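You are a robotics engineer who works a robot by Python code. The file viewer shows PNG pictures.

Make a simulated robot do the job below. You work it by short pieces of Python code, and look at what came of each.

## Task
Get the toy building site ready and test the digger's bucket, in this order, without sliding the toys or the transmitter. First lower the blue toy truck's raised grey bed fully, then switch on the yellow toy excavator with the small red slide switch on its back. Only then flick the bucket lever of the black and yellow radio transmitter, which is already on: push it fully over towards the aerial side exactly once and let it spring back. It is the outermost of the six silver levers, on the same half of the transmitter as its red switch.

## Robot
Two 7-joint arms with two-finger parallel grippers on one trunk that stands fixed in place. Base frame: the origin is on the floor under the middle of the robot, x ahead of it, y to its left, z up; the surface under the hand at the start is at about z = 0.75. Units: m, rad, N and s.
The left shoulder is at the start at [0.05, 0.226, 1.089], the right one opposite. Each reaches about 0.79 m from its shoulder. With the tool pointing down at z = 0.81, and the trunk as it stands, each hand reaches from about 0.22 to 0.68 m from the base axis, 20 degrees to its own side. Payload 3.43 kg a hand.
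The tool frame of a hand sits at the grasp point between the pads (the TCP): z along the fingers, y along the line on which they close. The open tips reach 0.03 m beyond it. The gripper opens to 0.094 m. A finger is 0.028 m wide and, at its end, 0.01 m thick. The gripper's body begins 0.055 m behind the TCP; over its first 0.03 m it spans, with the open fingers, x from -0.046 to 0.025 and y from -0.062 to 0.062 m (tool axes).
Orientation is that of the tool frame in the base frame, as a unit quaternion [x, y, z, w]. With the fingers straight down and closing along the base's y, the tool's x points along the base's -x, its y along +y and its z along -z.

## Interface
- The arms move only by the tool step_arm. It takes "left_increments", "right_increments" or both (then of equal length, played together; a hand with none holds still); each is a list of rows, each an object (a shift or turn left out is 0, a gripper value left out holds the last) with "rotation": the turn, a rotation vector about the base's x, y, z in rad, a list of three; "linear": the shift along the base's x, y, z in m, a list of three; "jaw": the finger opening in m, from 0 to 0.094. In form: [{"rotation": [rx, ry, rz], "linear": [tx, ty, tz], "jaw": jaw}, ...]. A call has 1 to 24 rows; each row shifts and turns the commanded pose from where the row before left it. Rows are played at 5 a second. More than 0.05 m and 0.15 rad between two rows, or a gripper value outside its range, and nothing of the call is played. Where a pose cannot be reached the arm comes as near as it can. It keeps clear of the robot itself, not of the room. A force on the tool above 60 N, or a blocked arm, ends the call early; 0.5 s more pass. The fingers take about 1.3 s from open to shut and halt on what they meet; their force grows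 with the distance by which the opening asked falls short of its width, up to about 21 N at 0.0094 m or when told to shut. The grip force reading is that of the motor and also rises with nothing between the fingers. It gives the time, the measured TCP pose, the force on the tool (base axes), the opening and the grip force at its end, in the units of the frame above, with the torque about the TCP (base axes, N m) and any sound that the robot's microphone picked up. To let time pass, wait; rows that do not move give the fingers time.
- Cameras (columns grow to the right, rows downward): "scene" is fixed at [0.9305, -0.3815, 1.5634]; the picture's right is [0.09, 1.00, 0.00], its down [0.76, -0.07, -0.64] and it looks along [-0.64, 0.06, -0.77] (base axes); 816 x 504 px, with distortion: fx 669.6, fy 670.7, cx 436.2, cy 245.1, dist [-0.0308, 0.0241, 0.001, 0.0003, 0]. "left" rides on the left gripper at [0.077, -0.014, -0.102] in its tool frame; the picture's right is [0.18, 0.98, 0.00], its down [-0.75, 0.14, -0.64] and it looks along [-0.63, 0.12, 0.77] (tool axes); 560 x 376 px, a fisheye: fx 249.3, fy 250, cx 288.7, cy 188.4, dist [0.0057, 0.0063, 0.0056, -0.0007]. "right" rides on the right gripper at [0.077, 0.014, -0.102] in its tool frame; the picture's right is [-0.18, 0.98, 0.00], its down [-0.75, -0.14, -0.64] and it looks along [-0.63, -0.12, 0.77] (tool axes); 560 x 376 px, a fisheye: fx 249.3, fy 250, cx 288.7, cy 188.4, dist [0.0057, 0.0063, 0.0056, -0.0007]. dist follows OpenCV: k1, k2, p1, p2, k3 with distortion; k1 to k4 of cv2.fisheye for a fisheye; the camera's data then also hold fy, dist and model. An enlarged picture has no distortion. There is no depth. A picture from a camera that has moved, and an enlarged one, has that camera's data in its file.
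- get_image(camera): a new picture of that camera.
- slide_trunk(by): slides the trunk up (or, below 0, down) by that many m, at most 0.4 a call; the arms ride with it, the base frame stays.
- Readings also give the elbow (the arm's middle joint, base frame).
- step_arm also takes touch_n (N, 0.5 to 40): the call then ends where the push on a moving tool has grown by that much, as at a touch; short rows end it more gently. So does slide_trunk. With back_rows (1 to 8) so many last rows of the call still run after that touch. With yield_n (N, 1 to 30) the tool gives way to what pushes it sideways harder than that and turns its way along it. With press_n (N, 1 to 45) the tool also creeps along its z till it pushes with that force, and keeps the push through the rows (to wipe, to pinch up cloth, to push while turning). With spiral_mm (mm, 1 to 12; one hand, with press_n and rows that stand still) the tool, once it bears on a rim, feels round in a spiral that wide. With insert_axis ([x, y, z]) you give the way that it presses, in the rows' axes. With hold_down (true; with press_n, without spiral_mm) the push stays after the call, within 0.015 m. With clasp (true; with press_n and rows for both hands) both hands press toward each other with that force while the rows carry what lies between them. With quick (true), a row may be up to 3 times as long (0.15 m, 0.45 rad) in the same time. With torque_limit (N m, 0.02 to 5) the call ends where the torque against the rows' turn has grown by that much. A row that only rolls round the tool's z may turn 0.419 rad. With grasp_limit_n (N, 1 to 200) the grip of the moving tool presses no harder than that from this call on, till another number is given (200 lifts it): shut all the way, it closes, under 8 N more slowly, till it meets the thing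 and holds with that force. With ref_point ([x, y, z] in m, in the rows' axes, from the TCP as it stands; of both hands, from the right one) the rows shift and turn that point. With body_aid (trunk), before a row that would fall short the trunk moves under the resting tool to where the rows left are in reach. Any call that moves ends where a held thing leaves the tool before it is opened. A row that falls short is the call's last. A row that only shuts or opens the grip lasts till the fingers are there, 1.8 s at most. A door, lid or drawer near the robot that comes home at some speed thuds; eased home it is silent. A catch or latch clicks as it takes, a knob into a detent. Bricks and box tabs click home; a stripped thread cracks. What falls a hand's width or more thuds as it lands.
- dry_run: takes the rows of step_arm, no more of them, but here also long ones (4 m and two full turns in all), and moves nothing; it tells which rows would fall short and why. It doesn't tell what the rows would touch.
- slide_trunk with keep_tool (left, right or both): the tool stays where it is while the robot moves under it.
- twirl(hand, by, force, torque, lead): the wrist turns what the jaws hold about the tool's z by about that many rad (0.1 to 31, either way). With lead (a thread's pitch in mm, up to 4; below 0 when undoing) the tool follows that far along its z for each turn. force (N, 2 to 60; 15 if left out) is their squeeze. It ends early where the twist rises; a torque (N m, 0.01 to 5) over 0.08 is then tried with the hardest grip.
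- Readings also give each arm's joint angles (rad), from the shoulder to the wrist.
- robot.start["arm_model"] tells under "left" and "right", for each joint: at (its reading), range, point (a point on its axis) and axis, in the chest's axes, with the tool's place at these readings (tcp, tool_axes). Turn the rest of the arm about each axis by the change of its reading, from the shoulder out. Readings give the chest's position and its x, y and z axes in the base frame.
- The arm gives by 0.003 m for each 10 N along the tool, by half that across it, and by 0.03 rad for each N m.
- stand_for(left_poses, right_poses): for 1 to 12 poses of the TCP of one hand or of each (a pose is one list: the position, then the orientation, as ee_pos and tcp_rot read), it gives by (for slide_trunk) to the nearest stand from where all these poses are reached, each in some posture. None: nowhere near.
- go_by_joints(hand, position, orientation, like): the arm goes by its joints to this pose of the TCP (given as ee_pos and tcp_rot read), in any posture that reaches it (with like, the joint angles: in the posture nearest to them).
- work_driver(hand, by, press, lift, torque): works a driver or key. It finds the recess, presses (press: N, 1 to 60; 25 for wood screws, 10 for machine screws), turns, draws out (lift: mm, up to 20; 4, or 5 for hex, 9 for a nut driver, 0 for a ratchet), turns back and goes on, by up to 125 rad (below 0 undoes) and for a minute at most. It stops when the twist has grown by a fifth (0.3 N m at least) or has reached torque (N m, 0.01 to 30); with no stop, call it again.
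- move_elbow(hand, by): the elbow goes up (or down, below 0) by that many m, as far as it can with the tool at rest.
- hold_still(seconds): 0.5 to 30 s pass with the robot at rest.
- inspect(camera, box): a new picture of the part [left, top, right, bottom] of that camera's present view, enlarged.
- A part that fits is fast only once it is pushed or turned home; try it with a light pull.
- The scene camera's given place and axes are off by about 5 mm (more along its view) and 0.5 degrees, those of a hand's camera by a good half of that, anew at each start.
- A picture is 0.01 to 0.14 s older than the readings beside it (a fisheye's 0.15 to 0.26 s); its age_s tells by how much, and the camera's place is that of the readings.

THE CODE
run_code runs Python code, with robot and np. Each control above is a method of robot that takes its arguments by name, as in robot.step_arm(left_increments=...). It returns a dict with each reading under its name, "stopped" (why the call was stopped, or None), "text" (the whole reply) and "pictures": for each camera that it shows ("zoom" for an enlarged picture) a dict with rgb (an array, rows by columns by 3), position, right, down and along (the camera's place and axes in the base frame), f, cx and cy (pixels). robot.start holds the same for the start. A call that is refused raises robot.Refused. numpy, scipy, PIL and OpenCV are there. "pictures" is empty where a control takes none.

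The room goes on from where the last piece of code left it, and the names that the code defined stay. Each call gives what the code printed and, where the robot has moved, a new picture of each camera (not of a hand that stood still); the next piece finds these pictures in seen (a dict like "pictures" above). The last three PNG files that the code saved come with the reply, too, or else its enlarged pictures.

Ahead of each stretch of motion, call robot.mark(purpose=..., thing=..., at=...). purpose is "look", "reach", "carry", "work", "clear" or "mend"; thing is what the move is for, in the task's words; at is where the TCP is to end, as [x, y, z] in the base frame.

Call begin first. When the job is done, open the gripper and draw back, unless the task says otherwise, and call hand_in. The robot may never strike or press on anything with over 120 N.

Request:
begin()

```text
The code runs in /workdir/runs/start0.
t: 0.0
left_ee_pos: [0.41, -0.0143, 1.0646]
left_tcp_rot: [0.0, 1.0, -0.001, 0.0]
left_wrist_force: [-0.2, 0.0, -0.2]
left_moment: [0.02, 0.02, 0.01]
left_gripper_width: 0.0941
left_finger_force: 0.0
left_joint angles: [1.817, 0.173, -1.33, 1.508, -1.337, 1.861, -1.742]
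left_elbow: [0.3404, 0.2606, 1.1661]
right_ee_pos: [0.2727, -0.3861, 1.017]
right_tcp_rot: [0.001, 1.0, 0.0, 0.0]
right_wrist_force: [-0.5, -0.5, 0.0]
right_moment: [0.01, 0.02, 0.03]
right_gripper_width: 0.094
right_finger_force: 0.0
right_joint angles: [0.438, 2.171, -0.307, 2.231, 2.119, -1.396, 0.386]
right_elbow: [-0.0026, -0.4811, 1.2474]
trunk travel left (down, up): [-0.116, 0.15]
chest position: [-0.0, -0.0001, 1.0891]
chest axes: [[1.0, 0.0, 0.0], [0.0, 1.0, 0.0], [0.0, 0.0, 1.0]]
at 0 s; pictures: scene, right, left
```

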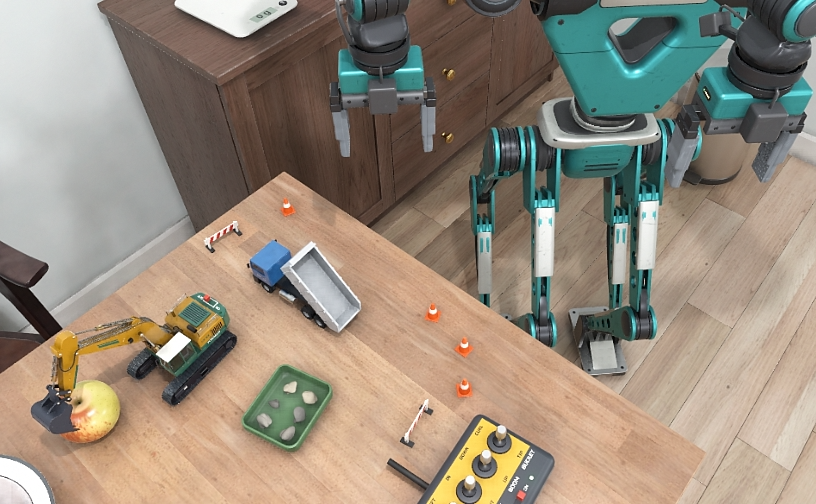

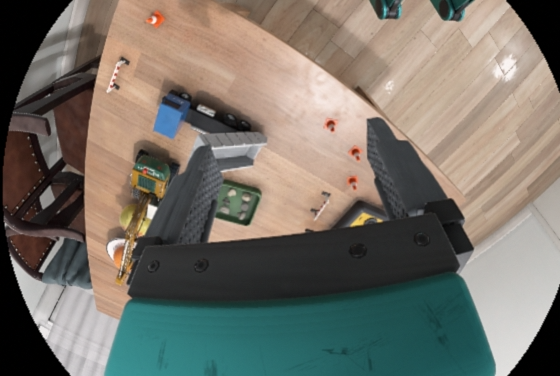

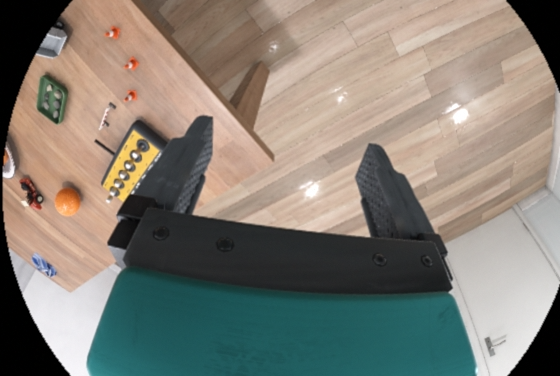

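```python
import json
from PIL import Image
print(robot.start.keys())
for k,v in robot.start['pictures'].items():
    print(k,{a:b for a,b in v.items() if a!='rgb'})
print(robot.start['arm_model'])
z1=robot.inspect(camera='scene',box=[235,225,375,345])
z2=robot.inspect(camera='scene',box=[120,280,250,410])
z3=robot.inspect(camera='scene',box=[380,390,570,504])
for z in (z1,z2,z3):
    p=z['pictures']['zoom'];print(p['rgb'].shape,{a:b for a,b in p.items() if a!='rgb'})
```

```text
dict_keys(['stopped', 'text', 't', 'left_ee_pos', 'left_tcp_rot', 'left_wrist_force', 'left_moment', 'left_gripper_width', 'left_finger_force', 'left_joint angles', 'left_elbow', 'right_ee_pos', 'right_tcp_rot', 'right_wrist_force', 'right_moment', 'right_gripper_width', 'right_finger_force', 'right_joint angles', 'right_elbow', 'trunk travel left (down, up)', 'chest position', 'chest axes', 'pictures', 'arm_model'])
scene {'position': array([ 0.9305, -0.3815,  1.5634]), 'right': array([0.0889, 0.996 , 0.    ]), 'down': array([ 0.7624, -0.0681, -0.6436]), 'along': array([-0.641 ,  0.0572, -0.7654]), 'f': 669.6, 'cx': 436.2, 'cy': 245.1, 'fy': 670.7, 'dist': array([-0.0308,  0.0241,  0.001 ,  0.0003,  0.    ]), 'model': 'radial', 'age_s': 0.032}
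right {'position': array([ 0.1972, -0.3715,  1.1206]), 'right': array([ 1.846e-01,  9.828e-01, -6.000e-04]), 'down': array([ 0.7527, -0.141 ,  0.6431]), 'along': array([ 0.6319, -0.1192, -0.7658]), 'f': 249.3, 'cx': 288.7, 'cy': 188.4, 'fy': 250.0, 'dist': array([ 0.0057,  0.0063,  0.0056, -0.0007]), 'model': 'fisheye', 'age_s': 0.255}
left {'position': array([ 0.3312, -0.0284,  1.1674]), 'right': array([-1.850e-01,  9.827e-01, -3.000e-04]), 'down': array([0.7537, 0.1421, 0.6416]), 'along': array([ 0.6306,  0.1184, -0.767 ]), 'f': 249.3, 'cx': 288.7, 'cy': 188.4, 'fy': 250.0, 'dist': array([ 0.0057,  0.0063,  0.0056, -0.0007]), 'model': 'fisheye', 'age_s': 0.212}
{'left': {'at': [1.81671, 0.17279, -1.33029, 1.50744, -1.33657, 1.86122, -1.74254], 'range': [[-1.15192, 2.96706], [-0.40143, 2.56563], [-2.56563, 2.56563], [0.03491, 2.51327], [-2.86234, 2.86234], [-2.00713, 2.00713], [-3.00197, 3.00197]], 'point': [[0.05, 0.1612, 0.0], [0.05, 0.2256, 0.0], [0.1371, 0.2413, 0.0219], [0.3423, 0.2587, 0.0783], [0.3767, 0.1746, 0.1097], [0.4096, -0.0142, 0.167], [0.4096, -0.0142, 0.112]], 'axis': [[0.0, -1.0, 0.0], [-0.2435, 0.0, 0.9699], [-0.9555, -0.1719, -0.2399], [0.2762, -0.2347, -0.932], [-0.1642, 0.9439, -0.2864], [0.9852, 0.1714, -0.0002], [0.0001, 0.0, 1.0]], 'slides': [False, False, False, False, False, False, False], 'tcp': [0.4095, -0.0142, -0.023], 'tool_axes': [[-1.0, -0.0004, 0.0001], [-0.0004, 1.0, 0.0], [-0.0001, 0.0, -1.0]]}, 'right': {'at': [0.43755, 2.17032, -0.30683, 2.23053, 2.11848, -1.39714, 0.38642], 'range': [[-1.15192, 2.96706], [-0.40143, 2.56563], [-2.56563, 2.56563], [0.03491, 2.51327], [-2.86234, 2.86234], [-2.00713, 2.00713], [-3.00197, 3.00197]], 'point': [[0.05, -0.1612, 0.0], [0.05, -0.2256, 0.0], [0.0282, -0.3009, 0.0466], [-0.0033, -0.4798, 0.1588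], [0.0907, -0.46, 0.1529], [0.2731, -0.3858, 0.1184], [0.2731, -0.3858, 0.0634]], 'axis': [[0.0, -1.0, 0.0], [-0.9058, 0.0, -0.4238], [-0.2391, -0.8256, 0.5111], [-0.0599, 0.5379, 0.8409], [0.9124, 0.3712, -0.1725], [0.3769, -0.9262, 0.0001], [0.0003, 0.0, -1.0]], 'slides': [False, False, False, False, False, False, False], 'tcp': [0.2731, -0.3858, -0.0716], 'tool_axes': [[-1.0, 0.0, -0.0003], [0.0, 1.0, 0.0], [0.0003, 0.0, -1.0]]}}
(504, 816, 3) {'position': array([ 0.9305, -0.3815,  1.5634]), 'right': array([0.0889, 0.996 , 0.    ]), 'down': array([ 0.7624, -0.0681, -0.6436]), 'along': array([-0.641 ,  0.0572, -0.7654]), 'f': 2805.4, 'cx': 958.9, 'cy': 84.6, 'age_s': 0.032}
(504, 816, 3) {'position': array([ 0.9305, -0.3815,  1.5634]), 'right': array([0.0889, 0.996 , 0.    ]), 'down': array([ 0.7624, -0.0681, -0.6436]), 'along': array([-0.641 ,  0.0572, -0.7654]), 'f': 2582.6, 'cx': 1381.8, 'cy': -134.8, 'age_s': 0.032}
(504, 816, 3) {'position': array([ 0.9305, -0.3815,  1.5634]), 'right': array([0.0889, 0.996 , 0.    ]), 'down': array([ 0.7624, -0.0681, -0.6436]), 'along': array([-0.641 ,  0.0572, -0.7654]), 'f': 2864.8, 'cx': 241.4, 'cy': -612.9, 'age_s': 0.032}
at 0 s; pictures: 002_zoom.png, 003_zoom.png, 004_zoom.png
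```

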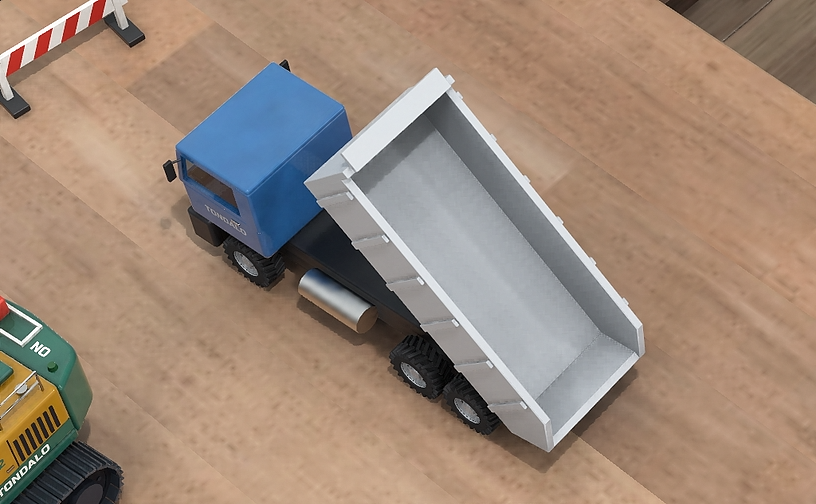

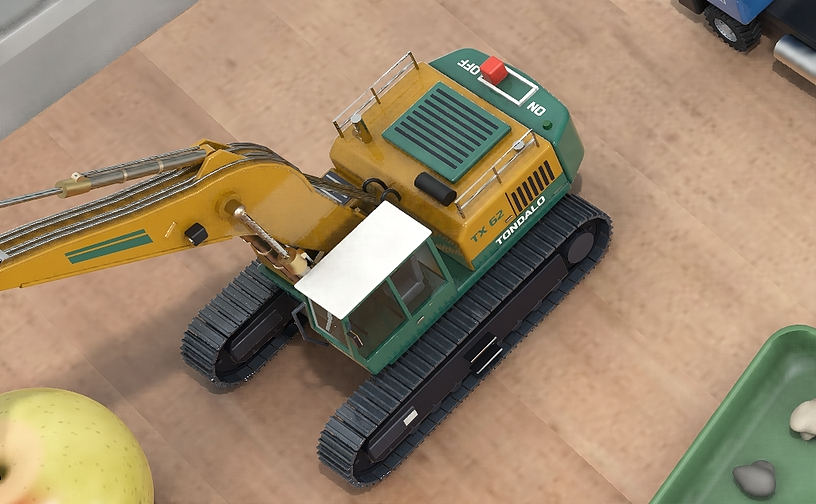

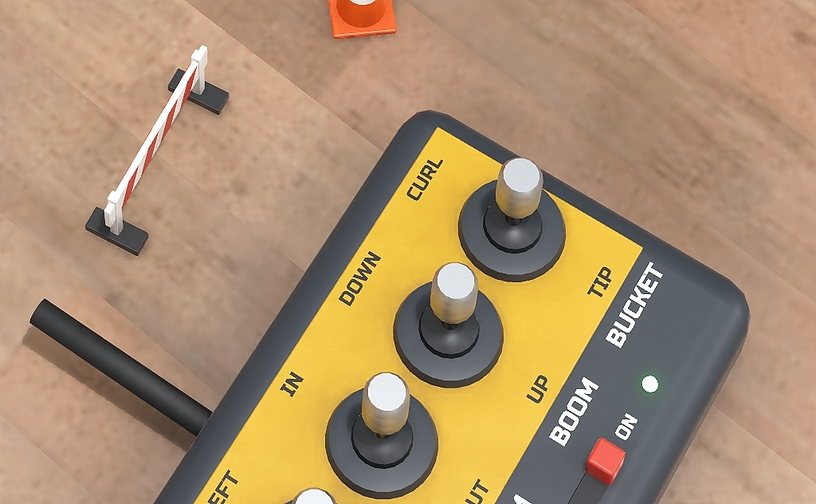

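```python
Z={}
Z['s_truck']=z1['pictures']['zoom'];Z['s_exc']=z2['pictures']['zoom'];Z['s_tx']=z3['pictures']['zoom']
def zoom(name,cam,box):
    r=robot.inspect(camera=cam,box=box);p=r['pictures']['zoom'];Z[name]=p
    print(name,p['rgb'].shape,{a:b for a,b in p.items() if a!='rgb'})
    return p
zoom('r_truck','right',[145,80,275,180])
zoom('r_exc','right',[110,140,190,220])
zoom('l_tx','left',[80,110,180,210])
```

```text
r_truck (560, 560, 3) {'position': array([ 0.1972, -0.3715,  1.1206]), 'right': array([ 1.846e-01,  9.828e-01, -6.000e-04]), 'down': array([ 0.7527, -0.141 ,  0.6431]), 'along': array([ 0.6319, -0.1192, -0.7658]), 'f': 872.5, 'cx': 608.0, 'cy': 523.3, 'age_s': 0.255}
r_exc (560, 560, 3) {'position': array([ 0.1972, -0.3715,  1.1206]), 'right': array([ 1.846e-01,  9.828e-01, -6.000e-04]), 'down': array([ 0.7527, -0.141 ,  0.6431]), 'along': array([ 0.6319, -0.1192, -0.7658]), 'f': 1215.9, 'cx': 1067.7, 'cy': 330.4, 'age_s': 0.255}
l_tx (560, 560, 3) {'position': array([ 0.3312, -0.0284,  1.1674]), 'right': array([-1.850e-01,  9.827e-01, -3.000e-04]), 'down': array([0.7537, 0.1421, 0.6416]), 'along': array([ 0.6306,  0.1184, -0.767 ]), 'f': 827.7, 'cx': 945.7, 'cy': 410.0, 'age_s': 0.212}
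at 0 s; pictures: 005_zoom.png, 006_zoom.png, 007_zoom.png
```

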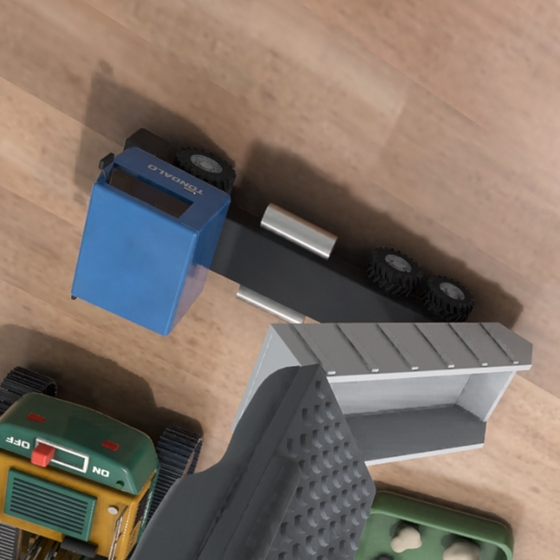

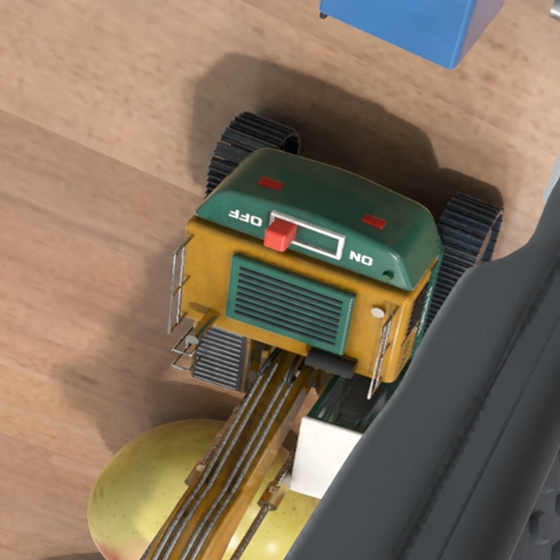

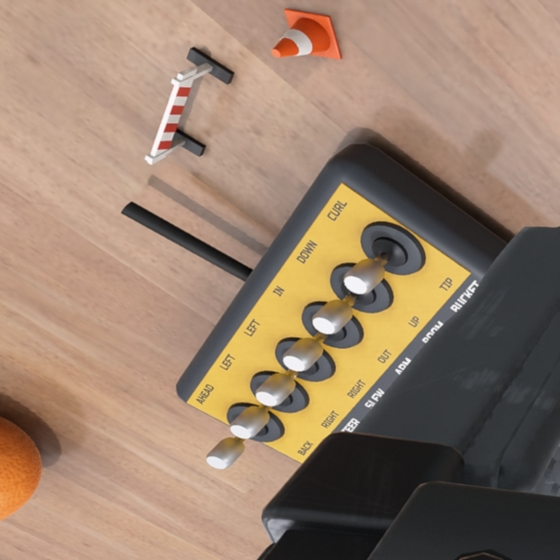

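```python
import cv2
def ray(p,u,v):
    if p.get('model')=='fisheye':
        K=np.array([[p['f'],0,p['cx']],[0,p['fy'],p['cy']],[0,0,1.]])
        x,y=cv2.fisheye.undistortPoints(np.array([[[u,v]]],float),K,np.array(p['dist'],float))[0,0]
    elif p.get('model')=='radial':
        K=np.array([[p['f'],0,p['cx']],[0,p['fy'],p['cy']],[0,0,1.]])
        x,y=cv2.undistortPoints(np.array([[[u,v]]],float),K,np.array(p['dist'],float))[0,0]
    else:
        x=(u-p['cx'])/p['f'];y=(v-p['cy'])/p['f']
    d=np.array(p['along'])+x*np.array(p['right'])+y*np.array(p['down'])
    return np.array(p['position']),d/np.linalg.norm(d)
def tri(*obs):
    A=np.zeros((3,3));b=np.zeros(3);R=[]
    for p,u,v in obs:
        if isinstance(p,str):p=Z[p]
        o,d=ray(p,u,v);M=np.eye(3)-np.outer(d,d);A+=M;b+=M@o;R.append((o,M))
    x=np.linalg.solve(A,b)
    return x.round(4),[round(float(np.linalg.norm(M@(x-o))),4) for o,M in R]
def onz(p,u,v,z):
    if isinstance(p,str):p=Z[p]
    o,d=ray(p,u,v);return (o+d*(z-o[2])/d[2]).round(4)
def proj(p,X):
    if isinstance(p,str):p=Z[p]
    X=np.array(X,float)-p['position'];c=np.array([X@p['right'],X@p['down'],X@p['along']])
    if p.get('model')=='fisheye':
        K=np.array([[p['f'],0,p['cx']],[0,p['fy'],p['cy']],[0,0,1.]])
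        return cv2.fisheye.projectPoints(c.reshape(1,1,3),np.zeros(3),np.zeros(3),K,np.array(p['dist'],float))[0].ravel()
    if p.get('model')=='radial':
        K=np.array([[p['f'],0,p['cx']],[0,p['fy'],p['cy']],[0,0,1.]])
        return cv2.projectPoints(c.reshape(1,1,3),np.zeros(3),np.zeros(3),K,np.array(p['dist'],float))[0].ravel()
    return np.array([p['cx']+p['f']*c[0]/c[2],p['cy']+p['f']*c[1]/c[2]])
print('switch',tri(('s_exc',492,65),('r_exc',278,238)))
print('ON text',tri(('s_exc',536,109),('r_exc',361,259)))
print('OFF text',tri(('s_exc',469,68),('r_exc',245,217)))
print('led',tri(('s_exc',547,124),('r_exc',388,273)))
print('lever1',tri(('s_tx',520,175),('l_tx',356,284)))
print('lever2',tri(('s_tx',455,279),('l_tx',326,323)))
print('lever3',tri(('s_tx',386,389),('l_tx',296,360)))
print('yellow corner',tri(('s_tx',438,127),('l_tx',343,183)))
print('aerial tip',tri(('s_tx',38,311),('l_tx',126,208)))
print('cab corners',tri(('s_truck',274,63),('r_truck',96,183)),tri(('s_truck',345,107),('r_truck',198,226)),tri(('s_truck',248,194),('r_truck',167,334)),tri(('s_truck',177,148),('r_truck',73,292)))
print('bed rear',tri(('s_truck',642,324),('r_truck',515,367)),tri(('s_truck',548,420),('r_truck',484,441)))
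zoom('s_sw','scene',[185,283,235,320])
zoom('s_bucket','scene',[20,300,180,460])
zoom('s_bed','scene',[265,235,335,295])
```

```text
switch (array([ 0.3676, -0.6498,  0.8156]), [0.0012, 0.0012])
ON text (array([ 0.3835, -0.6343,  0.8092]), [0.0014, 0.0014])
OFF text (array([ 0.3625, -0.6609,  0.8085]), [0.0017, 0.0017])
led (array([ 0.3904, -0.6294,  0.8089]), [0.0011, 0.0011])
lever1 (array([ 0.595 , -0.2741,  0.8153]), [0.0, 0.0])
lever2 (array([ 0.6228, -0.2959,  0.8147]), [0.0002, 0.0002])
lever3 (array([ 0.651 , -0.3182,  0.8147]), [0.0001, 0.0001])
yellow corner (array([ 0.5615, -0.2906,  0.7787]), [0.0001, 0.0001])
aerial tip (array([ 0.6027, -0.4109,  0.7698]), [0.0006, 0.0006])
cab corners (array([ 0.2676, -0.5661,  0.8102]), [0.001, 0.001]) (array([ 0.2889, -0.5401,  0.8082]), [0.0005, 0.0005]) (array([ 0.326 , -0.571 ,  0.8103]), [0.0011, 0.0011]) (array([ 0.3032, -0.597 ,  0.8102]), [0.0013, 0.0013])
bed rear (array([ 0.3768, -0.4426,  0.7894]), [0.0035, 0.0035]) (array([ 0.4124, -0.4705,  0.788 ]), [0.0001, 0.0001])
s_sw (504, 816, 3) {'position': array([ 0.9305, -0.3815,  1.5634]), 'right': array([0.0889, 0.996 , 0.    ]), 'down': array([ 0.7624, -0.0681, -0.6436]), 'along': array([-0.641 ,  0.0572, -0.7654]), 'f': 9075.1, 'cx': 3484.7, 'cy': -513.1, 'age_s': 0.032}
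s_bucket (504, 816, 3) {'position': array([ 0.9305, -0.3815,  1.5634]), 'right': array([0.0889, 0.996 , 0.    ]), 'down': array([ 0.7624, -0.0681, -0.6436]), 'along': array([-0.641 ,  0.0572, -0.7654]), 'f': 2092.4, 'cx': 1382.5, 'cy': -171.8, 'age_s': 0.032}
s_bed (504, 816, 3) {'position': array([ 0.9305, -0.3815,  1.5634]), 'right': array([0.0889, 0.996 , 0.    ]), 'down': array([ 0.7624, -0.0681, -0.6436]), 'along': array([-0.641 ,  0.0572, -0.7654]), 'f': 5622.8, 'cx': 1553.4, 'cy': 84.8, 'age_s': 0.032}
at 0 s; pictures: 008_zoom.png, 009_zoom.png, 010_zoom.png
```

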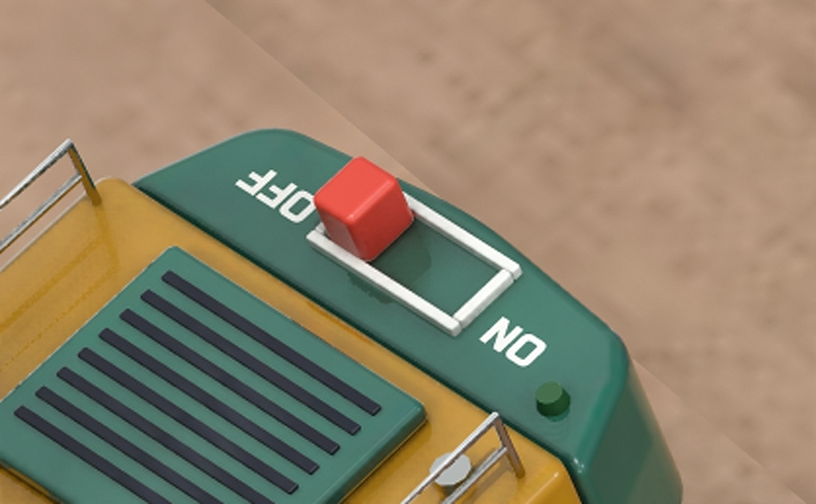

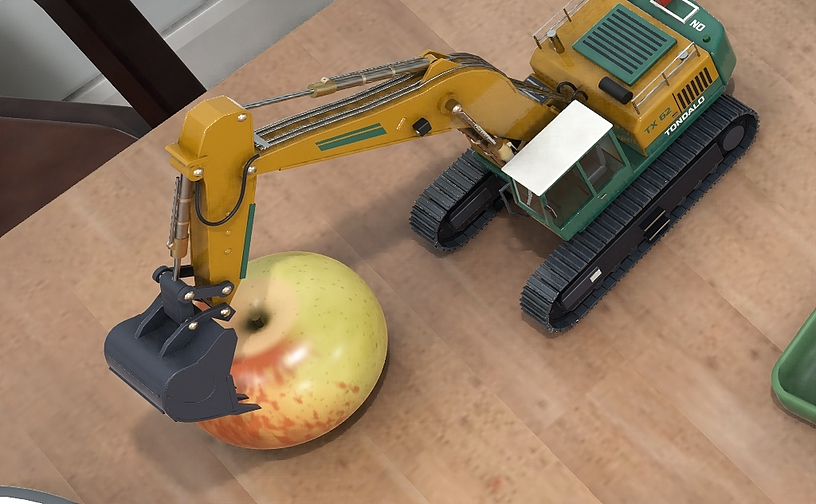

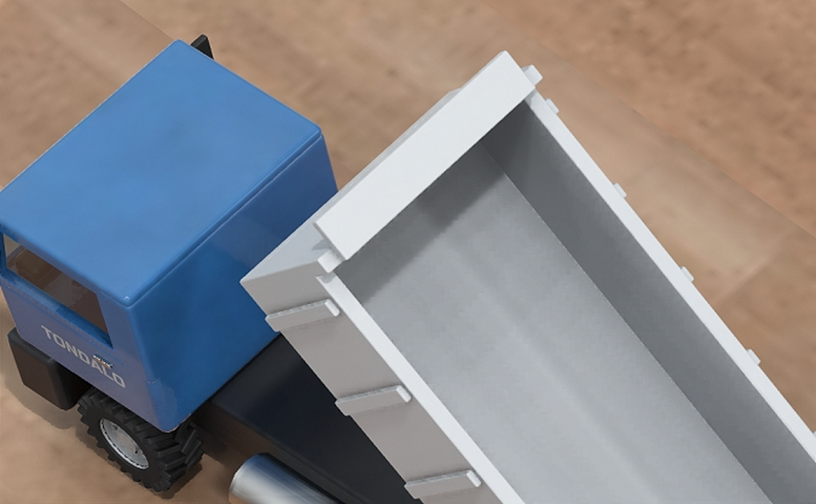

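```python
def onplane(p,u,v,P0,n):
    if isinstance(p,str):p=Z[p]
    o,d=ray(p,u,v);n=np.array(n,float);return (o+d*((np.array(P0)-o)@n)/(d@n)).round(4)
print('cone corner',tri(('s_tx',334,38),('l_tx',342,58)), tri(('s_tx',397,33),('l_tx',342,58)))
print('barrier foot',tri(('s_tx',229,95),('l_tx',234,72)),tri(('s_tx',147,236),('l_tx',205,147)))
s=np.array([0.62,0.785,0])
for nm,(u,v) in dict(bucket=(165,360),tooth=(260,408),elbow=(215,110),boomtop=(450,60)).items():
    print(nm,onplane('s_bucket',u,v,[0.373,-0.6476,0.8],s), onplane('s_bucket',u,v,np.array([0.373,-0.6476,0.8])+0.02*s,s))
print('apple',onz('s_bucket',285,350,0.785))
for u,v in [(222,392),(362,487),(610,250)]: print(onz('s_exc',u,v,0.745))
zoom('r_bed','right',[180,115,275,180])
zoom('s_bed2','scene',[295,275,370,340])
zoom('r_exc2','right',[90,170,180,300])
```

```text
cone corner (array([ 0.5129, -0.309 ,  0.7348]), [0.007, 0.007]) (array([ 0.5125, -0.2957,  0.7446]), [0.0007, 0.0007])
barrier foot (array([ 0.5292, -0.3499,  0.7452]), [0.0005, 0.0005]) (array([ 0.573 , -0.3781,  0.7461]), [0.0003, 0.0003])
bucket [ 0.553  -0.7898  0.8606] [ 0.5666 -0.775   0.8859]
tooth [ 0.5442 -0.7828  0.7998] [ 0.5581 -0.7683  0.8274]
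elbow [ 0.5032 -0.7505  0.9442] [ 0.5187 -0.7372  0.9665]
boomtop [ 0.4437 -0.7034  0.8802] [ 0.4612 -0.6918  0.9048]
apple [ 0.5123 -0.7869  0.785 ]
[ 0.451  -0.7502  0.745 ]
[ 0.4925 -0.6949  0.745 ]
[ 0.4041 -0.6196  0.745 ]
r_bed (560, 560, 3) {'position': array([ 0.1972, -0.3715,  1.1206]), 'right': array([ 1.846e-01,  9.828e-01, -6.000e-04]), 'down': array([ 0.7527, -0.141 ,  0.6431]), 'along': array([ 0.6319, -0.1192, -0.7658]), 'f': 1318.2, 'cx': 632.5, 'cy': 515.1, 'age_s': 0.255}
s_bed2 (504, 816, 3) {'position': array([ 0.9305, -0.3815,  1.5634]), 'right': array([0.0889, 0.996 , 0.    ]), 'down': array([ 0.7624, -0.0681, -0.6436]), 'along': array([-0.641 ,  0.0572, -0.7654]), 'f': 5182.3, 'cx': 1211.5, 'cy': -230.9, 'age_s': 0.032}
r_exc2 (560, 560, 3) {'position': array([ 0.1972, -0.3715,  1.1206]), 'right': array([ 1.846e-01,  9.828e-01, -6.000e-04]), 'down': array([ 0.7527, -0.141 ,  0.6431]), 'along': array([ 0.6319, -0.1192, -0.7658]), 'f': 785.7, 'cx': 897.4, 'cy': 73.2, 'age_s': 0.255}
at 0 s; pictures: 011_zoom.png, 012_zoom.png, 013_zoom.png
```

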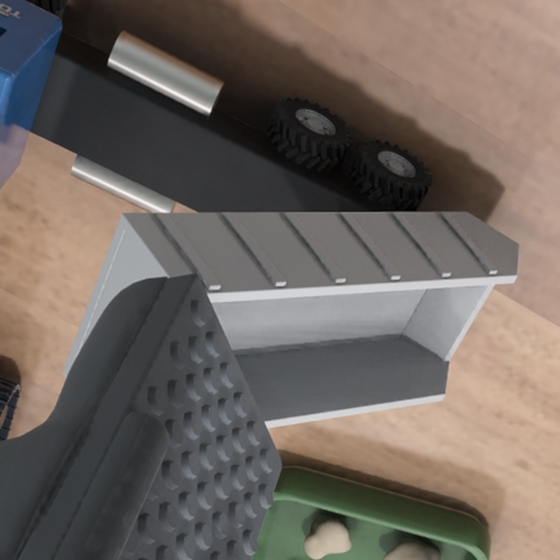

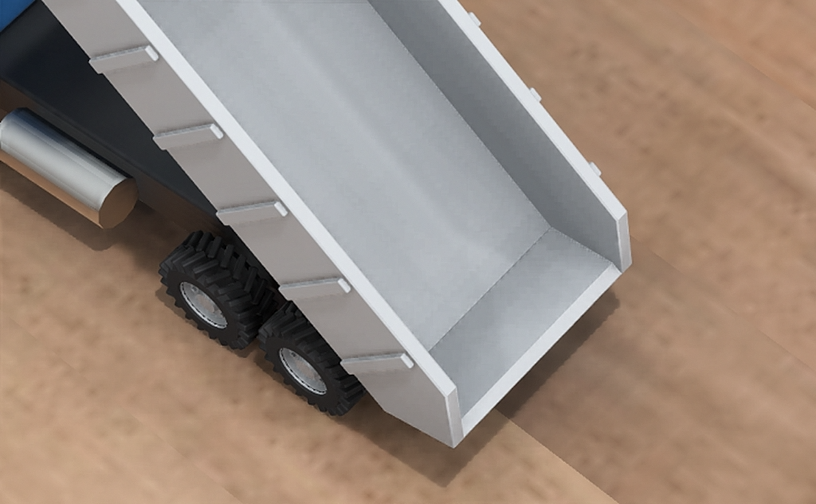

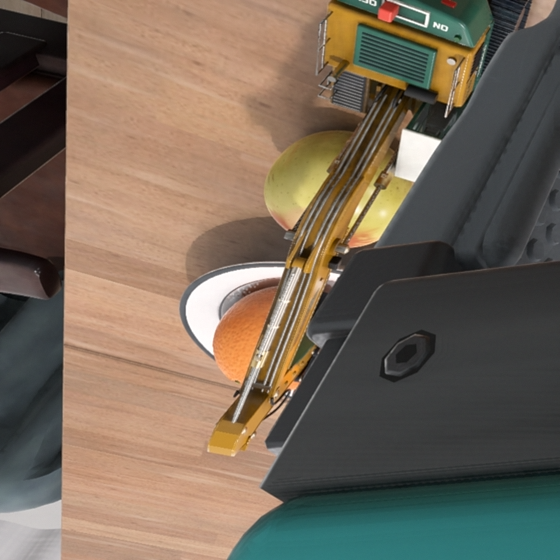

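```python
T0=np.array([0.2964,-0.5685,0]);tr=np.array([0.648,0.762,0]);tr/=np.linalg.norm(tr);tl=np.array([tr[1],-tr[0],0])
def tf(X):
    X=np.array(X)-T0;return np.round([X@tr,X@tl,X[2]],4)
def show(n,*o):
    x,e=tri(*o);print(n,x,tf(x),e)
show('rib6 top',('s_bed2',596,168),('r_bed',493,271))
show('rib5 top',('s_bed2',536,94),('r_bed',446,274))
show('rib4 top',('s_bed',754,355),('r_bed',395,277))
show('rib3 top',('s_bed',687,273),('r_bed',340,280))
show('rib2 top',('s_bed',620,190),('r_bed',280,284))
show('rib1 top',('s_bed',552,105),('r_bed',214,287))
show('rear top far',('s_bed2',623,212),('r_bed',516,279))
show('rear top near',('s_bed2',451,391),('r_bed',443,398))
show('wheel',('s_bed2',203,305),('r_bed',316,121))
for nm,p,u,v,l in [('front bottom near','s_bed',241,281,.024),('front top near','s_bed',315,224,.022),('lip rear near','s_bed',345,260,.022),('front top far','s_bed',505,51,-.022),('lip rear far','s_bed',535,88,-.022),('rear bottom near','s_bed2',384,410,.024),('rear tip near','s_bed2',453,447,.024),('wheel a','s_bed2',203,305,.025),('wheel b','s_bed2',303,371,.025),('front bottom far','r_bed',123,213,-.024),('rear bottom far','r_bed',468,212,-.024),('wheel a far','r_bed',316,121,-.025),('wheel b far','r_bed',397,163,-.025),('floor front far','s_bed',487,148,-.021),('floor rear far','s_bed2',552,228,-.021),('front wheel','s_bed',124,444,.025),('front wheel far','r_truck',205,163,-.025)]:
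    print(nm,tf(onplane(p,u,v,T0+l*tl,tl)))
```

```text
rib6 top [ 0.3713 -0.4441  0.7948] [ 0.1433 -0.0235  0.7948] [0.0, 0.0]
rib5 top [ 0.3631 -0.4538  0.8075] [ 0.1306 -0.0235  0.8075] [0.0001, 0.0001]
rib4 top [ 0.3547 -0.4635  0.8204] [ 0.1178 -0.0236  0.8204] [0.0002, 0.0002]
rib3 top [ 0.3464 -0.4732  0.833 ] [ 0.105  -0.0236  0.833 ] [0.0002, 0.0002]
rib2 top [ 0.3382 -0.4829  0.8458] [ 0.0923 -0.0236  0.8458] [0.0004, 0.0004]
rib1 top [ 0.3297 -0.4926  0.8585] [ 0.0794 -0.0238  0.8585] [0.0005, 0.0005]
rear top far [ 0.3779 -0.4396  0.7896] [ 0.151  -0.0214  0.7896] [0.0001, 0.0001]
rear top near [ 0.4138 -0.471   0.7896] [0.1503 0.0263 0.7896] [0.0003, 0.0003]
wheel [ 0.3479 -0.5147  0.7213] [0.0743 0.0044 0.7213] [0.0122, 0.0122]
front bottom near [0.0522 0.024  0.8415]
front top near [0.0731 0.0219 0.8694]
lip rear near [0.0784 0.0219 0.8641]
front top far [ 0.0736 -0.022   0.8697]
lip rear far [ 0.079  -0.0221  0.8641]
rear bottom near [0.1284 0.024  0.761 ]
rear tip near [0.1455 0.024  0.7639]
wheel a [0.0844 0.025  0.7588]
wheel b [0.1091 0.025  0.7582]
front bottom far [ 0.0546 -0.024   0.847 ]
rear bottom far [ 0.1329 -0.024   0.7705]
wheel a far [ 0.0845 -0.025   0.7642]
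wheel b far [ 0.1093 -0.0249  0.7649]
floor front far [ 0.0647 -0.021   0.8397]
floor rear far [ 0.1318 -0.021   0.7693]
front wheel [0.0051 0.025  0.761 ]
front wheel far [ 0.0027 -0.025   0.7626]
at 0 s; pictures: none, as the robot has not moved
```

```python
from scipy.spatial.transform import Rotation as Rot
S0=robot.start
zoom('s_rh','scene',[325,85,450,165])
zoom('s_lh','scene',[655,115,800,200])
zoom('r_fing','right',[340,100,450,230])
for h,n in (('right','s_rh'),('left','s_lh')):
    P=np.array(S0[h+'_ee_pos']);R=Rot.from_quat(S0[h+'_tcp_rot'])
    for y in (-0.057,-0.047,0.047,0.057):
        print(h,y,[proj(n,P+R.apply([x,y,0.03])).round(1) for x in (-0.007,0,0.007)])
```

```text
s_rh (504, 816, 3) {'position': array([ 0.9305, -0.3815,  1.5634]), 'right': array([0.0889, 0.996 , 0.    ]), 'down': array([ 0.7624, -0.0681, -0.6436]), 'along': array([-0.641 ,  0.0572, -0.7654]), 'f': 4195.9, 'cx': 714.1, 'cy': 1005.0, 'age_s': 0.032}
s_lh (504, 816, 3) {'position': array([ 0.9305, -0.3815,  1.5634]), 'right': array([0.0889, 0.996 , 0.    ]), 'down': array([ 0.7624, -0.0681, -0.6436]), 'along': array([-0.641 ,  0.0572, -0.7654]), 'f': 3712.6, 'cx': -1216.7, 'cy': 740.4, 'age_s': 0.032}
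r_fing (560, 560, 3) {'position': array([ 0.1972, -0.3715,  1.1206]), 'right': array([ 1.846e-01,  9.828e-01, -6.000e-04]), 'down': array([ 0.7527, -0.141 ,  0.6431]), 'along': array([ 0.6319, -0.1192, -0.7658]), 'f': 892.4, 'cx': -166.0, 'cy': 385.3, 'age_s': 0.255}
right -0.057 [array([128.9, 410.7]), array([129. , 387.7]), array([129.1, 365. ])]
right -0.047 [array([178.1, 407.8]), array([178. , 384.9]), array([177.8, 362.2])]
right 0.047 [array([637.9, 380.9]), array([635.3, 358.3]), array([632.8, 335.9])]
right 0.057 [array([686.5, 378.1]), array([683.7, 355.5]), array([680.9, 333.1])]
left -0.057 [array([ 83.7, 383. ]), array([ 73. , 358.9]), array([ 62.3, 335.1])]
left -0.047 [array([131.9, 380. ]), array([120.8, 355.9]), array([109.9, 332.2])]
left 0.047 [array([580.8, 351.8]), array([567.2, 328.1]), array([553.8, 304.7])]
left 0.057 [array([628.2, 348.9]), array([614.3, 325.2]), array([600.6, 301.8])]
at 0 s; pictures: 014_zoom.png, 015_zoom.png, 016_zoom.png
```

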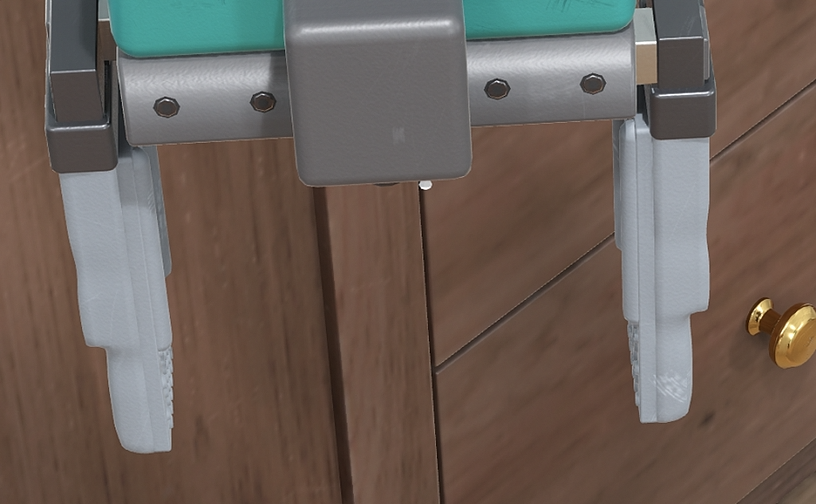

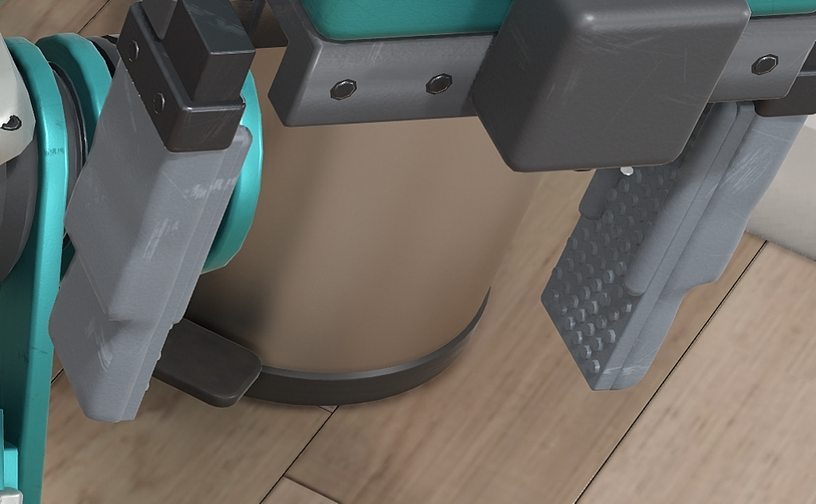

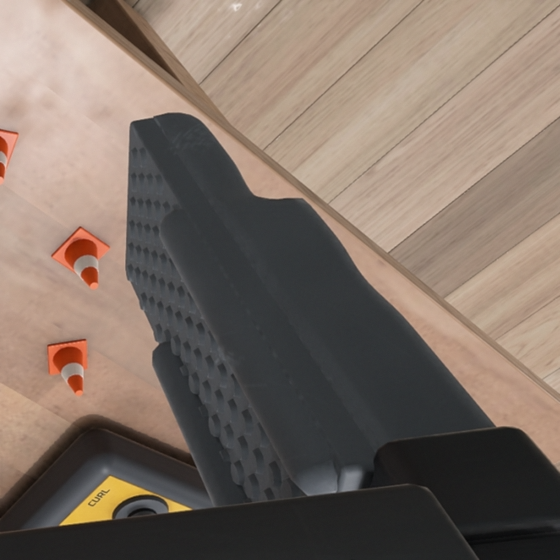

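```python
zoom('r_fing2','right',[150,130,250,240])
zoom('l_fing','left',[335,130,445,240])
zoom('l_fing2','left',[140,105,240,215])
for h,n,y in (('right','r_fing',.047),('right','r_fing2',-.047),('left','l_fing',.047),('left','l_fing2',-.047)):
    P=np.array(S0[h+'_ee_pos']);R=Rot.from_quat(S0[h+'_tcp_rot'])
    print(h,y,[proj(n,P+R.apply([x,y,0.03])).round(1) for x in (-0.014,0.014)])
```

```text
r_fing2 (560, 560, 3) {'position': array([ 0.1972, -0.3715,  1.1206]), 'right': array([ 1.846e-01,  9.828e-01, -6.000e-04]), 'down': array([ 0.7527, -0.141 ,  0.6431]), 'along': array([ 0.6319, -0.1192, -0.7658]), 'f': 1121.4, 'cx': 722.2, 'cy': 297.6, 'age_s': 0.255}
l_fing (560, 560, 3) {'position': array([ 0.3312, -0.0284,  1.1674]), 'right': array([-1.850e-01,  9.827e-01, -3.000e-04]), 'down': array([0.7537, 0.1421, 0.6416]), 'along': array([ 0.6306,  0.1184, -0.767 ]), 'f': 1021.2, 'cx': -192.0, 'cy': 296.5, 'age_s': 0.212}
l_fing2 (560, 560, 3) {'position': array([ 0.3312, -0.0284,  1.1674]), 'right': array([-1.850e-01,  9.827e-01, -3.000e-04]), 'down': array([0.7537, 0.1421, 0.6416]), 'along': array([ 0.6306,  0.1184, -0.767 ]), 'f': 1085.9, 'cx': 771.1, 'cy': 428.4, 'age_s': 0.212}
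right 0.047 [array([112.7, 252.7]), array([115.4,  98.6])]
right -0.047 [array([425.3, 230.6]), array([351.3,  63.3])]
left 0.047 [array([ 69., 256.]), array([135. , 107.6])]
left -0.047 [array([427.3, 290.3]), array([424.1, 107.6])]
at 0 s; pictures: 017_zoom.png, 018_zoom.png, 019_zoom.png
```

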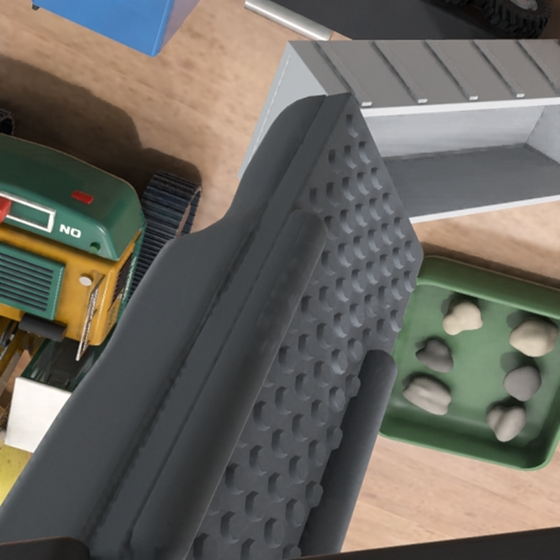

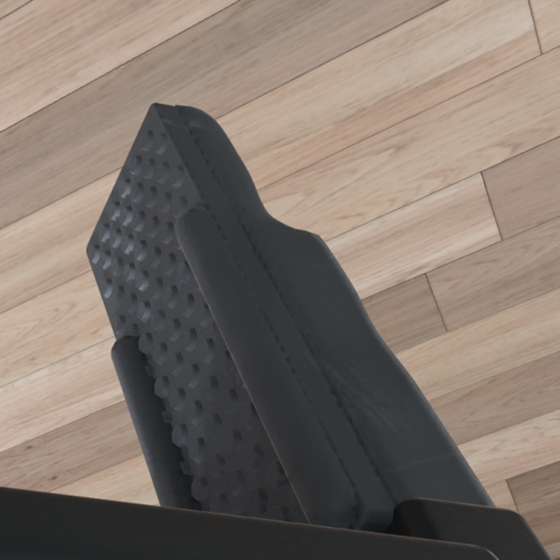

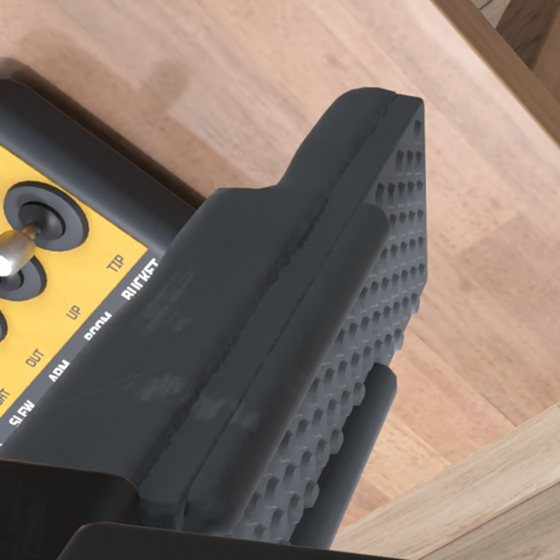

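```python
from scipy.optimize import least_squares
CAM={'s':0,'r':1,'l':2}
def corr(p,c):
    M=np.array([p['right'],p['down'],p['along']]).T
    U,_,Vt=np.linalg.svd(M);M=U@Vt
    M2=M@Rot.from_rotvec(c[:3]).as_matrix()
    q=dict(p);q['position']=np.array(p['position'])+M@c[3:6];q['right'],q['down'],q['along']=M2.T
    return q
OBS={
'sw':[('s_sw',354,190),('r_exc',278,238)],
'on':[('s_exc',536,109),('r_exc',361,259)],
'led':[('s_sw',552,395),('r_exc',388,274)],
'lv1':[('s_tx',520,175),('l_tx',356,284)],
'lv2':[('s_tx',455,279),('l_tx',326,323)],
'lv3':[('s_tx',386,389),('l_tx',296,360)],
'yc':[('s_tx',438,127),('l_tx',343,183),('r_fing',111,474)],
'cone':[('s_tx',397,33),('l_tx',342,58),('r_fing',88,362)],
'bf1':[('s_tx',229,95),('l_tx',234,72)],
'bf2':[('s_tx',147,236),('l_tx',205,147)],
'cab1':[('s_truck',274,63),('r_truck',96,183)],
'cab3':[('s_truck',248,194),('r_truck',167,334)],
'rib6':[('s_bed2',596,168),('r_bed',493,271)],
'rib4':[('s_bed',754,355),('r_bed',395,277)],
'rib1':[('s_bed',552,105),('r_bed',214,287)],
'rtf':[('s_bed2',623,212),('r_bed',516,279)],
'rtn':[('s_bed2',451,391),('r_bed',443,398)],
}
def pose(S,h): return np.array(S[h+'_ee_pos']),Rot.from_quat(S[h+'_tcp_rot'])
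# finger corners: pic,u,v,pose,sx,sy,halfopen
FO=[('s_rh',171,451,pose(S0,'right'),-1,-1,.047),('s_rh',641,422,pose(S0,'right'),-1,1,.047),
('s_lh',133,420,pose(S0,'left'),-1,-1,.047),('s_lh',592,389,pose(S0,'left'),-1,1,.047),('s_lh',541,298,pose(S0,'left'),1,1,.047),
('r_fing',131,122,pose(S0,'right'),1,1,.047),('r_fing',126,275,pose(S0,'right'),-1,1,.047),
('r_fing2',352,93,pose(S0,'right'),1,-1,.047),('r_fing2',424,256,pose(S0,'right'),-1,-1,.047),
('l_fing',153,103,pose(S0,'left'),1,1,.047),('l_fing',86,249,pose(S0,'left'),-1,1,.047),
('l_fing2',424,98,pose(S0,'left'),1,-1,.047),('l_fing2',427,280,pose(S0,'left'),-1,-1,.047)]
def bundle(verbose=True):
    global CC,PTS,FG
    names=list(OBS);x0=np.concatenate([np.zeros(21)]+[tri(*OBS[n])[0] for n in names])
    def res(x):
        r=[];cs=x[:18].reshape(3,6);fg=x[18:21];cache={}
        def P(n):
            if n not in cache: cache[n]=corr(Z[n],cs[CAM[n[0]]])
            return cache[n]
        def ob(n,u,v,X,sig):
            p=P(n);d=np.linalg.norm(X-p['position'])
            return (proj(p,X)-[u,v])/p['f']*d/sig
        for i,nm in enumerate(names):
            for n,u,v in OBS[nm]: r+=list(ob(n,u,v,x[21+3*i:24+3*i],0.0006))
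        for n,u,v,(Pp,R),sx,sy,ho in FO:
            r+=list(ob(n,u,v,Pp+R.apply([sx*(.014+fg[0]),sy*(ho+fg[1]),.03+fg[2]]),0.0006 if n[0]=='s' else 0.0004))
        r+=list(cs[0]/[.007,.007,.007,.004,.004,.007])+list(cs[1]/[.005,.005,.005,.003,.003,.004])+list(cs[2]/[.005,.005,.005,.003,.003,.004])+list(fg/0.0007)
        return np.array(r)
    s=least_squares(res,x0,loss='soft_l1',x_scale=0.001)
    CC=s.x[:18].reshape(3,6);FG=s.x[18:21];PTS={n:s.x[21+3*i:24+3*i] for i,n in enumerate(names)}
    cov=np.linalg.inv(s.jac.T@s.jac);sd=np.sqrt(np.diag(cov))
    print('cost',s.cost,'max',np.abs(s.fun).max(),np.abs(s.fun).argmax(),len(s.fun));print(CC.round(4),FG.round(4))
    if verbose:
        for i,n in enumerate(names):print(n,PTS[n].round(4),sd[21+3*i:24+3*i].round(4))
def C(n): return corr(Z[n],CC[CAM[n[0]]])
bundle()
```

```text
cost 7.036628737489902 max 1.8825803033759523 35 119
[[ 0.0031 -0.0016  0.001   0.0019 -0.0011 -0.0011]
 [-0.0015 -0.0002 -0.0013 -0.001  -0.0041  0.001 ]
 [ 0.0025 -0.0024  0.0029 -0.001   0.0013  0.0015]] [-0.0002  0.0009 -0.0001]
sw [ 0.3638 -0.6494  0.8159] [0.001  0.0011 0.0015]
on [ 0.3795 -0.6337  0.8096] [0.001  0.0011 0.0015]
led [ 0.3865 -0.6287  0.8097] [0.001  0.001  0.0015]
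lv1 [ 0.5926 -0.2735  0.8181] [0.0008 0.0007 0.0016]
lv2 [ 0.6203 -0.2952  0.8171] [0.0009 0.0008 0.0017]
lv3 [ 0.6483 -0.3176  0.8168] [0.0009 0.0008 0.0018]
yc [ 0.5595 -0.2899  0.7821] [0.0009 0.0007 0.0017]
cone [ 0.5103 -0.2949  0.7479] [0.001  0.0007 0.0018]
bf1 [ 0.527  -0.3491  0.7484] [0.001  0.0008 0.0019]
bf2 [ 0.5706 -0.3773  0.7488] [0.001  0.0008 0.002 ]
cab1 [ 0.2642 -0.565   0.8122] [0.0009 0.001  0.0016]
cab3 [ 0.3221 -0.5702  0.8115] [0.0009 0.0009 0.0015]
rib6 [ 0.367  -0.4438  0.7958] [0.0008 0.0007 0.0015]
rib4 [ 0.3504 -0.4631  0.8214] [0.0008 0.0007 0.0014]
rib1 [ 0.3254 -0.4919  0.8595] [0.0007 0.0007 0.0013]
rtf [ 0.3735 -0.4394  0.7905] [0.0009 0.0007 0.0015]
rtn [ 0.4094 -0.4707  0.7901] [0.0009 0.0008 0.0015]
at 0 s; pictures: none, as the robot has not moved
```

```python
def tric(*o): return tri(*[(C(n),u,v) for n,u,v in o])
d=PTS['rib6']-PTS['rib1'];print(np.degrees(np.arctan2(d[1],d[0])),np.degrees(np.arctan2(-d[2],np.hypot(*d[:2]))))
cab=[onz(C('s_truck'),u,v,0.8118) for u,v in [(274,63),(345,107),(248,194),(177,148)]]
T0=np.mean(cab,0);T0[2]=0
d=(PTS['rtf']+PTS['rtn'])/2-T0;d[2]=0;tr=d/np.linalg.norm(d);tl=np.array([tr[1],-tr[0],0]);print(T0,tr,np.degrees(np.arctan2(tr[1],tr[0])))
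print([tf(c) for c in cab]);print([tf(PTS[k]) for k in ('rib1','rib4','rib6','rtf','rtn')])
for nm,p,u,v,l in [('front bottom near','s_bed',241,281,.025),('front top near','s_bed',315,224,.023),('lip rear near','s_bed',345,260,.023),('front top far','s_bed',505,51,-.023),('lip rear far','s_bed',535,88,-.023),('rear bottom near','s_bed2',384,410,.025),('rear tip near','s_bed2',453,447,.025),('wheel a','s_bed2',203,305,.025),('wheel b','s_bed2',303,371,.025),('front bottom far','r_bed',123,213,-.025),('rear bottom far','r_bed',468,212,-.025),('wheel a far','r_bed',316,121,-.025),('wheel b far','r_bed',397,163,-.025),('floor front far','s_bed',487,148,-.0225),('floor rear far','s_bed2',552,228,-.0225),('floor rear near','r_bed',404,335,.0225),('floor near','r_bed',240,350,.0225),('front wheel','s_bed',124,444,.025),('front wheel far','r_truck',205,163,-.025),('cab bottom','s_bed',170,432,.024)]:
    print(nm,tf(onplane(C(p),u,v,T0+l*tl,tl)))
# excavator
fr=[onz(C('s_sw'),u,v,0.8108) for u,v in [(307,235),(456,330),(523,270)]];print(fr)
es=fr[1]-fr[0];es/=np.linalg.norm(es);print(es,np.degrees(np.arctan2(es[1],es[0])))
g1,e1=tric(('s_sw',174,246),('r_exc',233,254));g2,e2=tric(('s_sw',427,407),('r_exc',354,294));print(g1,g2,e1,e2)
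es=g2-g1;es[2]=0;es/=np.linalg.norm(es);print(es,np.degrees(np.arctan2(es[1],es[0])))
ef=np.array([es[1],-es[0],0]);E0=PTS['sw']*[1,1,0]
def xf(X):
    X=np.array(X)-E0;return np.round([X@es,X@ef,X[2]],4)
print('frame',[xf(f) for f in fr],'grille',xf(g1),xf(g2))
for nm,a,b in [('rail off',(69,141),(176,252)),('rail off base',(97,203),(193,235)),('rail on',(496,414),(388,321)),('cap',(450,468),(377,312)),('frame',(456,330),(339,259)),('frame2',(523,270),(345,235))]:
    x,e=tric(('s_sw',*a),('r_exc',*b));print(nm,xf(x),e)
print('knob',[xf(onz(C('s_sw'),u,v,0.8159)) for u,v in [(314,198),(358,156),(396,180),(352,222)]])
```

```text
49.08244637025634 45.0488622315704
[ 0.2931  -0.56755  0.     ] [0.6581428  0.75289313 0.        ] 48.841614783725596
[array([-0.0176, -0.0237,  0.8118]), array([ 0.0171, -0.0237,  0.8118]), array([0.0174, 0.0237, 0.8118]), array([-0.0169,  0.0237,  0.8118])]
[array([ 0.0782, -0.0255,  0.8595]), array([ 0.1164, -0.0256,  0.8214]), array([ 0.1418, -0.0258,  0.7958]), array([ 0.1494, -0.0238,  0.7905]), array([0.1495, 0.0238, 0.7901])]
front bottom near [0.0541 0.025  0.8468]
front top near [0.0755 0.023  0.8752]
lip rear near [0.0808 0.023  0.87  ]
front top far [ 0.0725 -0.023   0.8716]
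lip rear far [ 0.0781 -0.023   0.8661]
rear bottom near [0.1314 0.025  0.7692]
rear tip near [0.1486 0.025  0.7725]
wheel a [0.0852 0.025  0.7632]
wheel b [0.1105 0.025  0.7634]
front bottom far [ 0.0541 -0.025   0.8474]
rear bottom far [ 0.1316 -0.025   0.7699]
wheel a far [ 0.0836 -0.025   0.7631]
wheel b far [ 0.1084 -0.025   0.763 ]
floor front far [ 0.0628 -0.0225  0.8405]
floor rear far [ 0.131  -0.0225  0.7717]
floor rear near [0.1329 0.0225 0.7701]
floor near [0.0901 0.0225 0.8122]
front wheel [0.0042 0.025  0.763 ]
front wheel far [ 0.0028 -0.025   0.7638]
cab bottom [0.0183 0.024  0.7765]
[array([ 0.365 , -0.6556,  0.8108]), array([ 0.3783, -0.639 ,  0.8108]), array([ 0.3714, -0.6331,  0.8108])]
[0.6252682  0.78040994 0.        ] 51.29812436762958
[ 0.3677 -0.6677  0.8143] [ 0.3894 -0.64    0.8136] [0.0002, 0.0002] [0.0003, 0.0003]
[0.61669133 0.78720506 0.        ] 51.925081738392635
frame [array([-0.0042,  0.0048,  0.8108]), array([0.0171, 0.005 , 0.8108]), array([ 0.0175, -0.0041,  0.8108])] grille [-0.012   0.0144  0.8143] [0.0231 0.0144 0.8136]
rail off [-0.0244  0.0136  0.822 ] [0.0001, 0.0001]
rail off base [-0.0242  0.0141  0.8124] [0.0002, 0.0002]
rail on [0.0356 0.0137 0.821 ] [0.0004, 0.0004]
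cap [0.0307 0.0185 0.814 ] [0.0002, 0.0002]
frame [0.0163 0.0048 0.8105] [0.0004, 0.0004]
frame2 [ 0.0163 -0.0046  0.8094] [0.0001, 0.0001]
knob [array([-0.0031,  0.0029,  0.8159]), array([-0.0032, -0.0032,  0.8159]), array([ 0.0023, -0.0032,  0.8159]), array([0.0023, 0.003 , 0.8159])]
at 0 s; pictures: none, as the robot has not moved
```

```python
Rdown=Rot.from_quat([0,1,0,0])
def yawR(deg): return Rot.from_euler('z',deg,degrees=True)*Rdown
cur=S0
def rows_to(pts,Rt=None,jaw=None):
    P,R=pose(cur,'right');pts=[P]+[np.array(p,float) for p in pts]
    L=np.array([np.linalg.norm(b-a) for a,b in zip(pts,pts[1:])])
    rv=(Rt*R.inv()).as_rotvec() if Rt is not None else np.zeros(3)
    rows=[]
    for a,b,l in zip(pts,pts[1:],L):
        r={'linear':(b-a).tolist(),'rotation':(rv*l/L.sum()).tolist()}
        if jaw is not None:r['jaw']=jaw
        rows.append(r)
    return rows
def bez(ctrl,n):
    from math import comb
    ctrl=np.array(ctrl,float);k=len(ctrl)-1
    t=np.linspace(0,1,400);B=sum(comb(k,i)*((1-t)**(k-i)*t**i)[:,None]*ctrl[i] for i in range(k+1))
    s=np.r_[0,np.cumsum(np.linalg.norm(np.diff(B,axis=0),axis=1))];s/=s[-1]
    u=np.arange(1,n+1)/n;u=0.25*u+0.75*(3*u**2-2*u**3)
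    return [np.array([np.interp(x,s,B[:,j]) for j in range(3)]) for x in u]
def go(rows,**k):
    global cur
    cur=robot.step_arm(right_increments=rows,**k)
    print('t',cur['t'],'stop',cur['stopped'],'pos',cur['right_ee_pos'],'rot',cur['right_tcp_rot'],'F',cur['right_wrist_force'],'w',cur['right_gripper_width'])
    return cur
def tw(x,z,l=0): return T0+tr*x+tl*l+np.array([0,0,z])
P,_=pose(cur,'right');A=tw(0.085,0.8735+0.03+0.010)
rows=rows_to(bez([P,A+[0.0,0.01,0.06],A],11),yawR(48.9),0.0)
print(robot.dry_run(right_increments=rows)['text'])
print(robot.stand_for(right_poses=[list(A)+list(yawR(49).as_quat()),[0.35,-0.665,0.84]+list(yawR(52).as_quat()),[0.612,-0.25,0.835]+list(yawR(52).as_quat()),[0.612,-0.25,0.89]+list(yawR(52).as_quat())])['text'])
```

```text
every row is in reach
by: 0.0
at 0 s; pictures: scene
```

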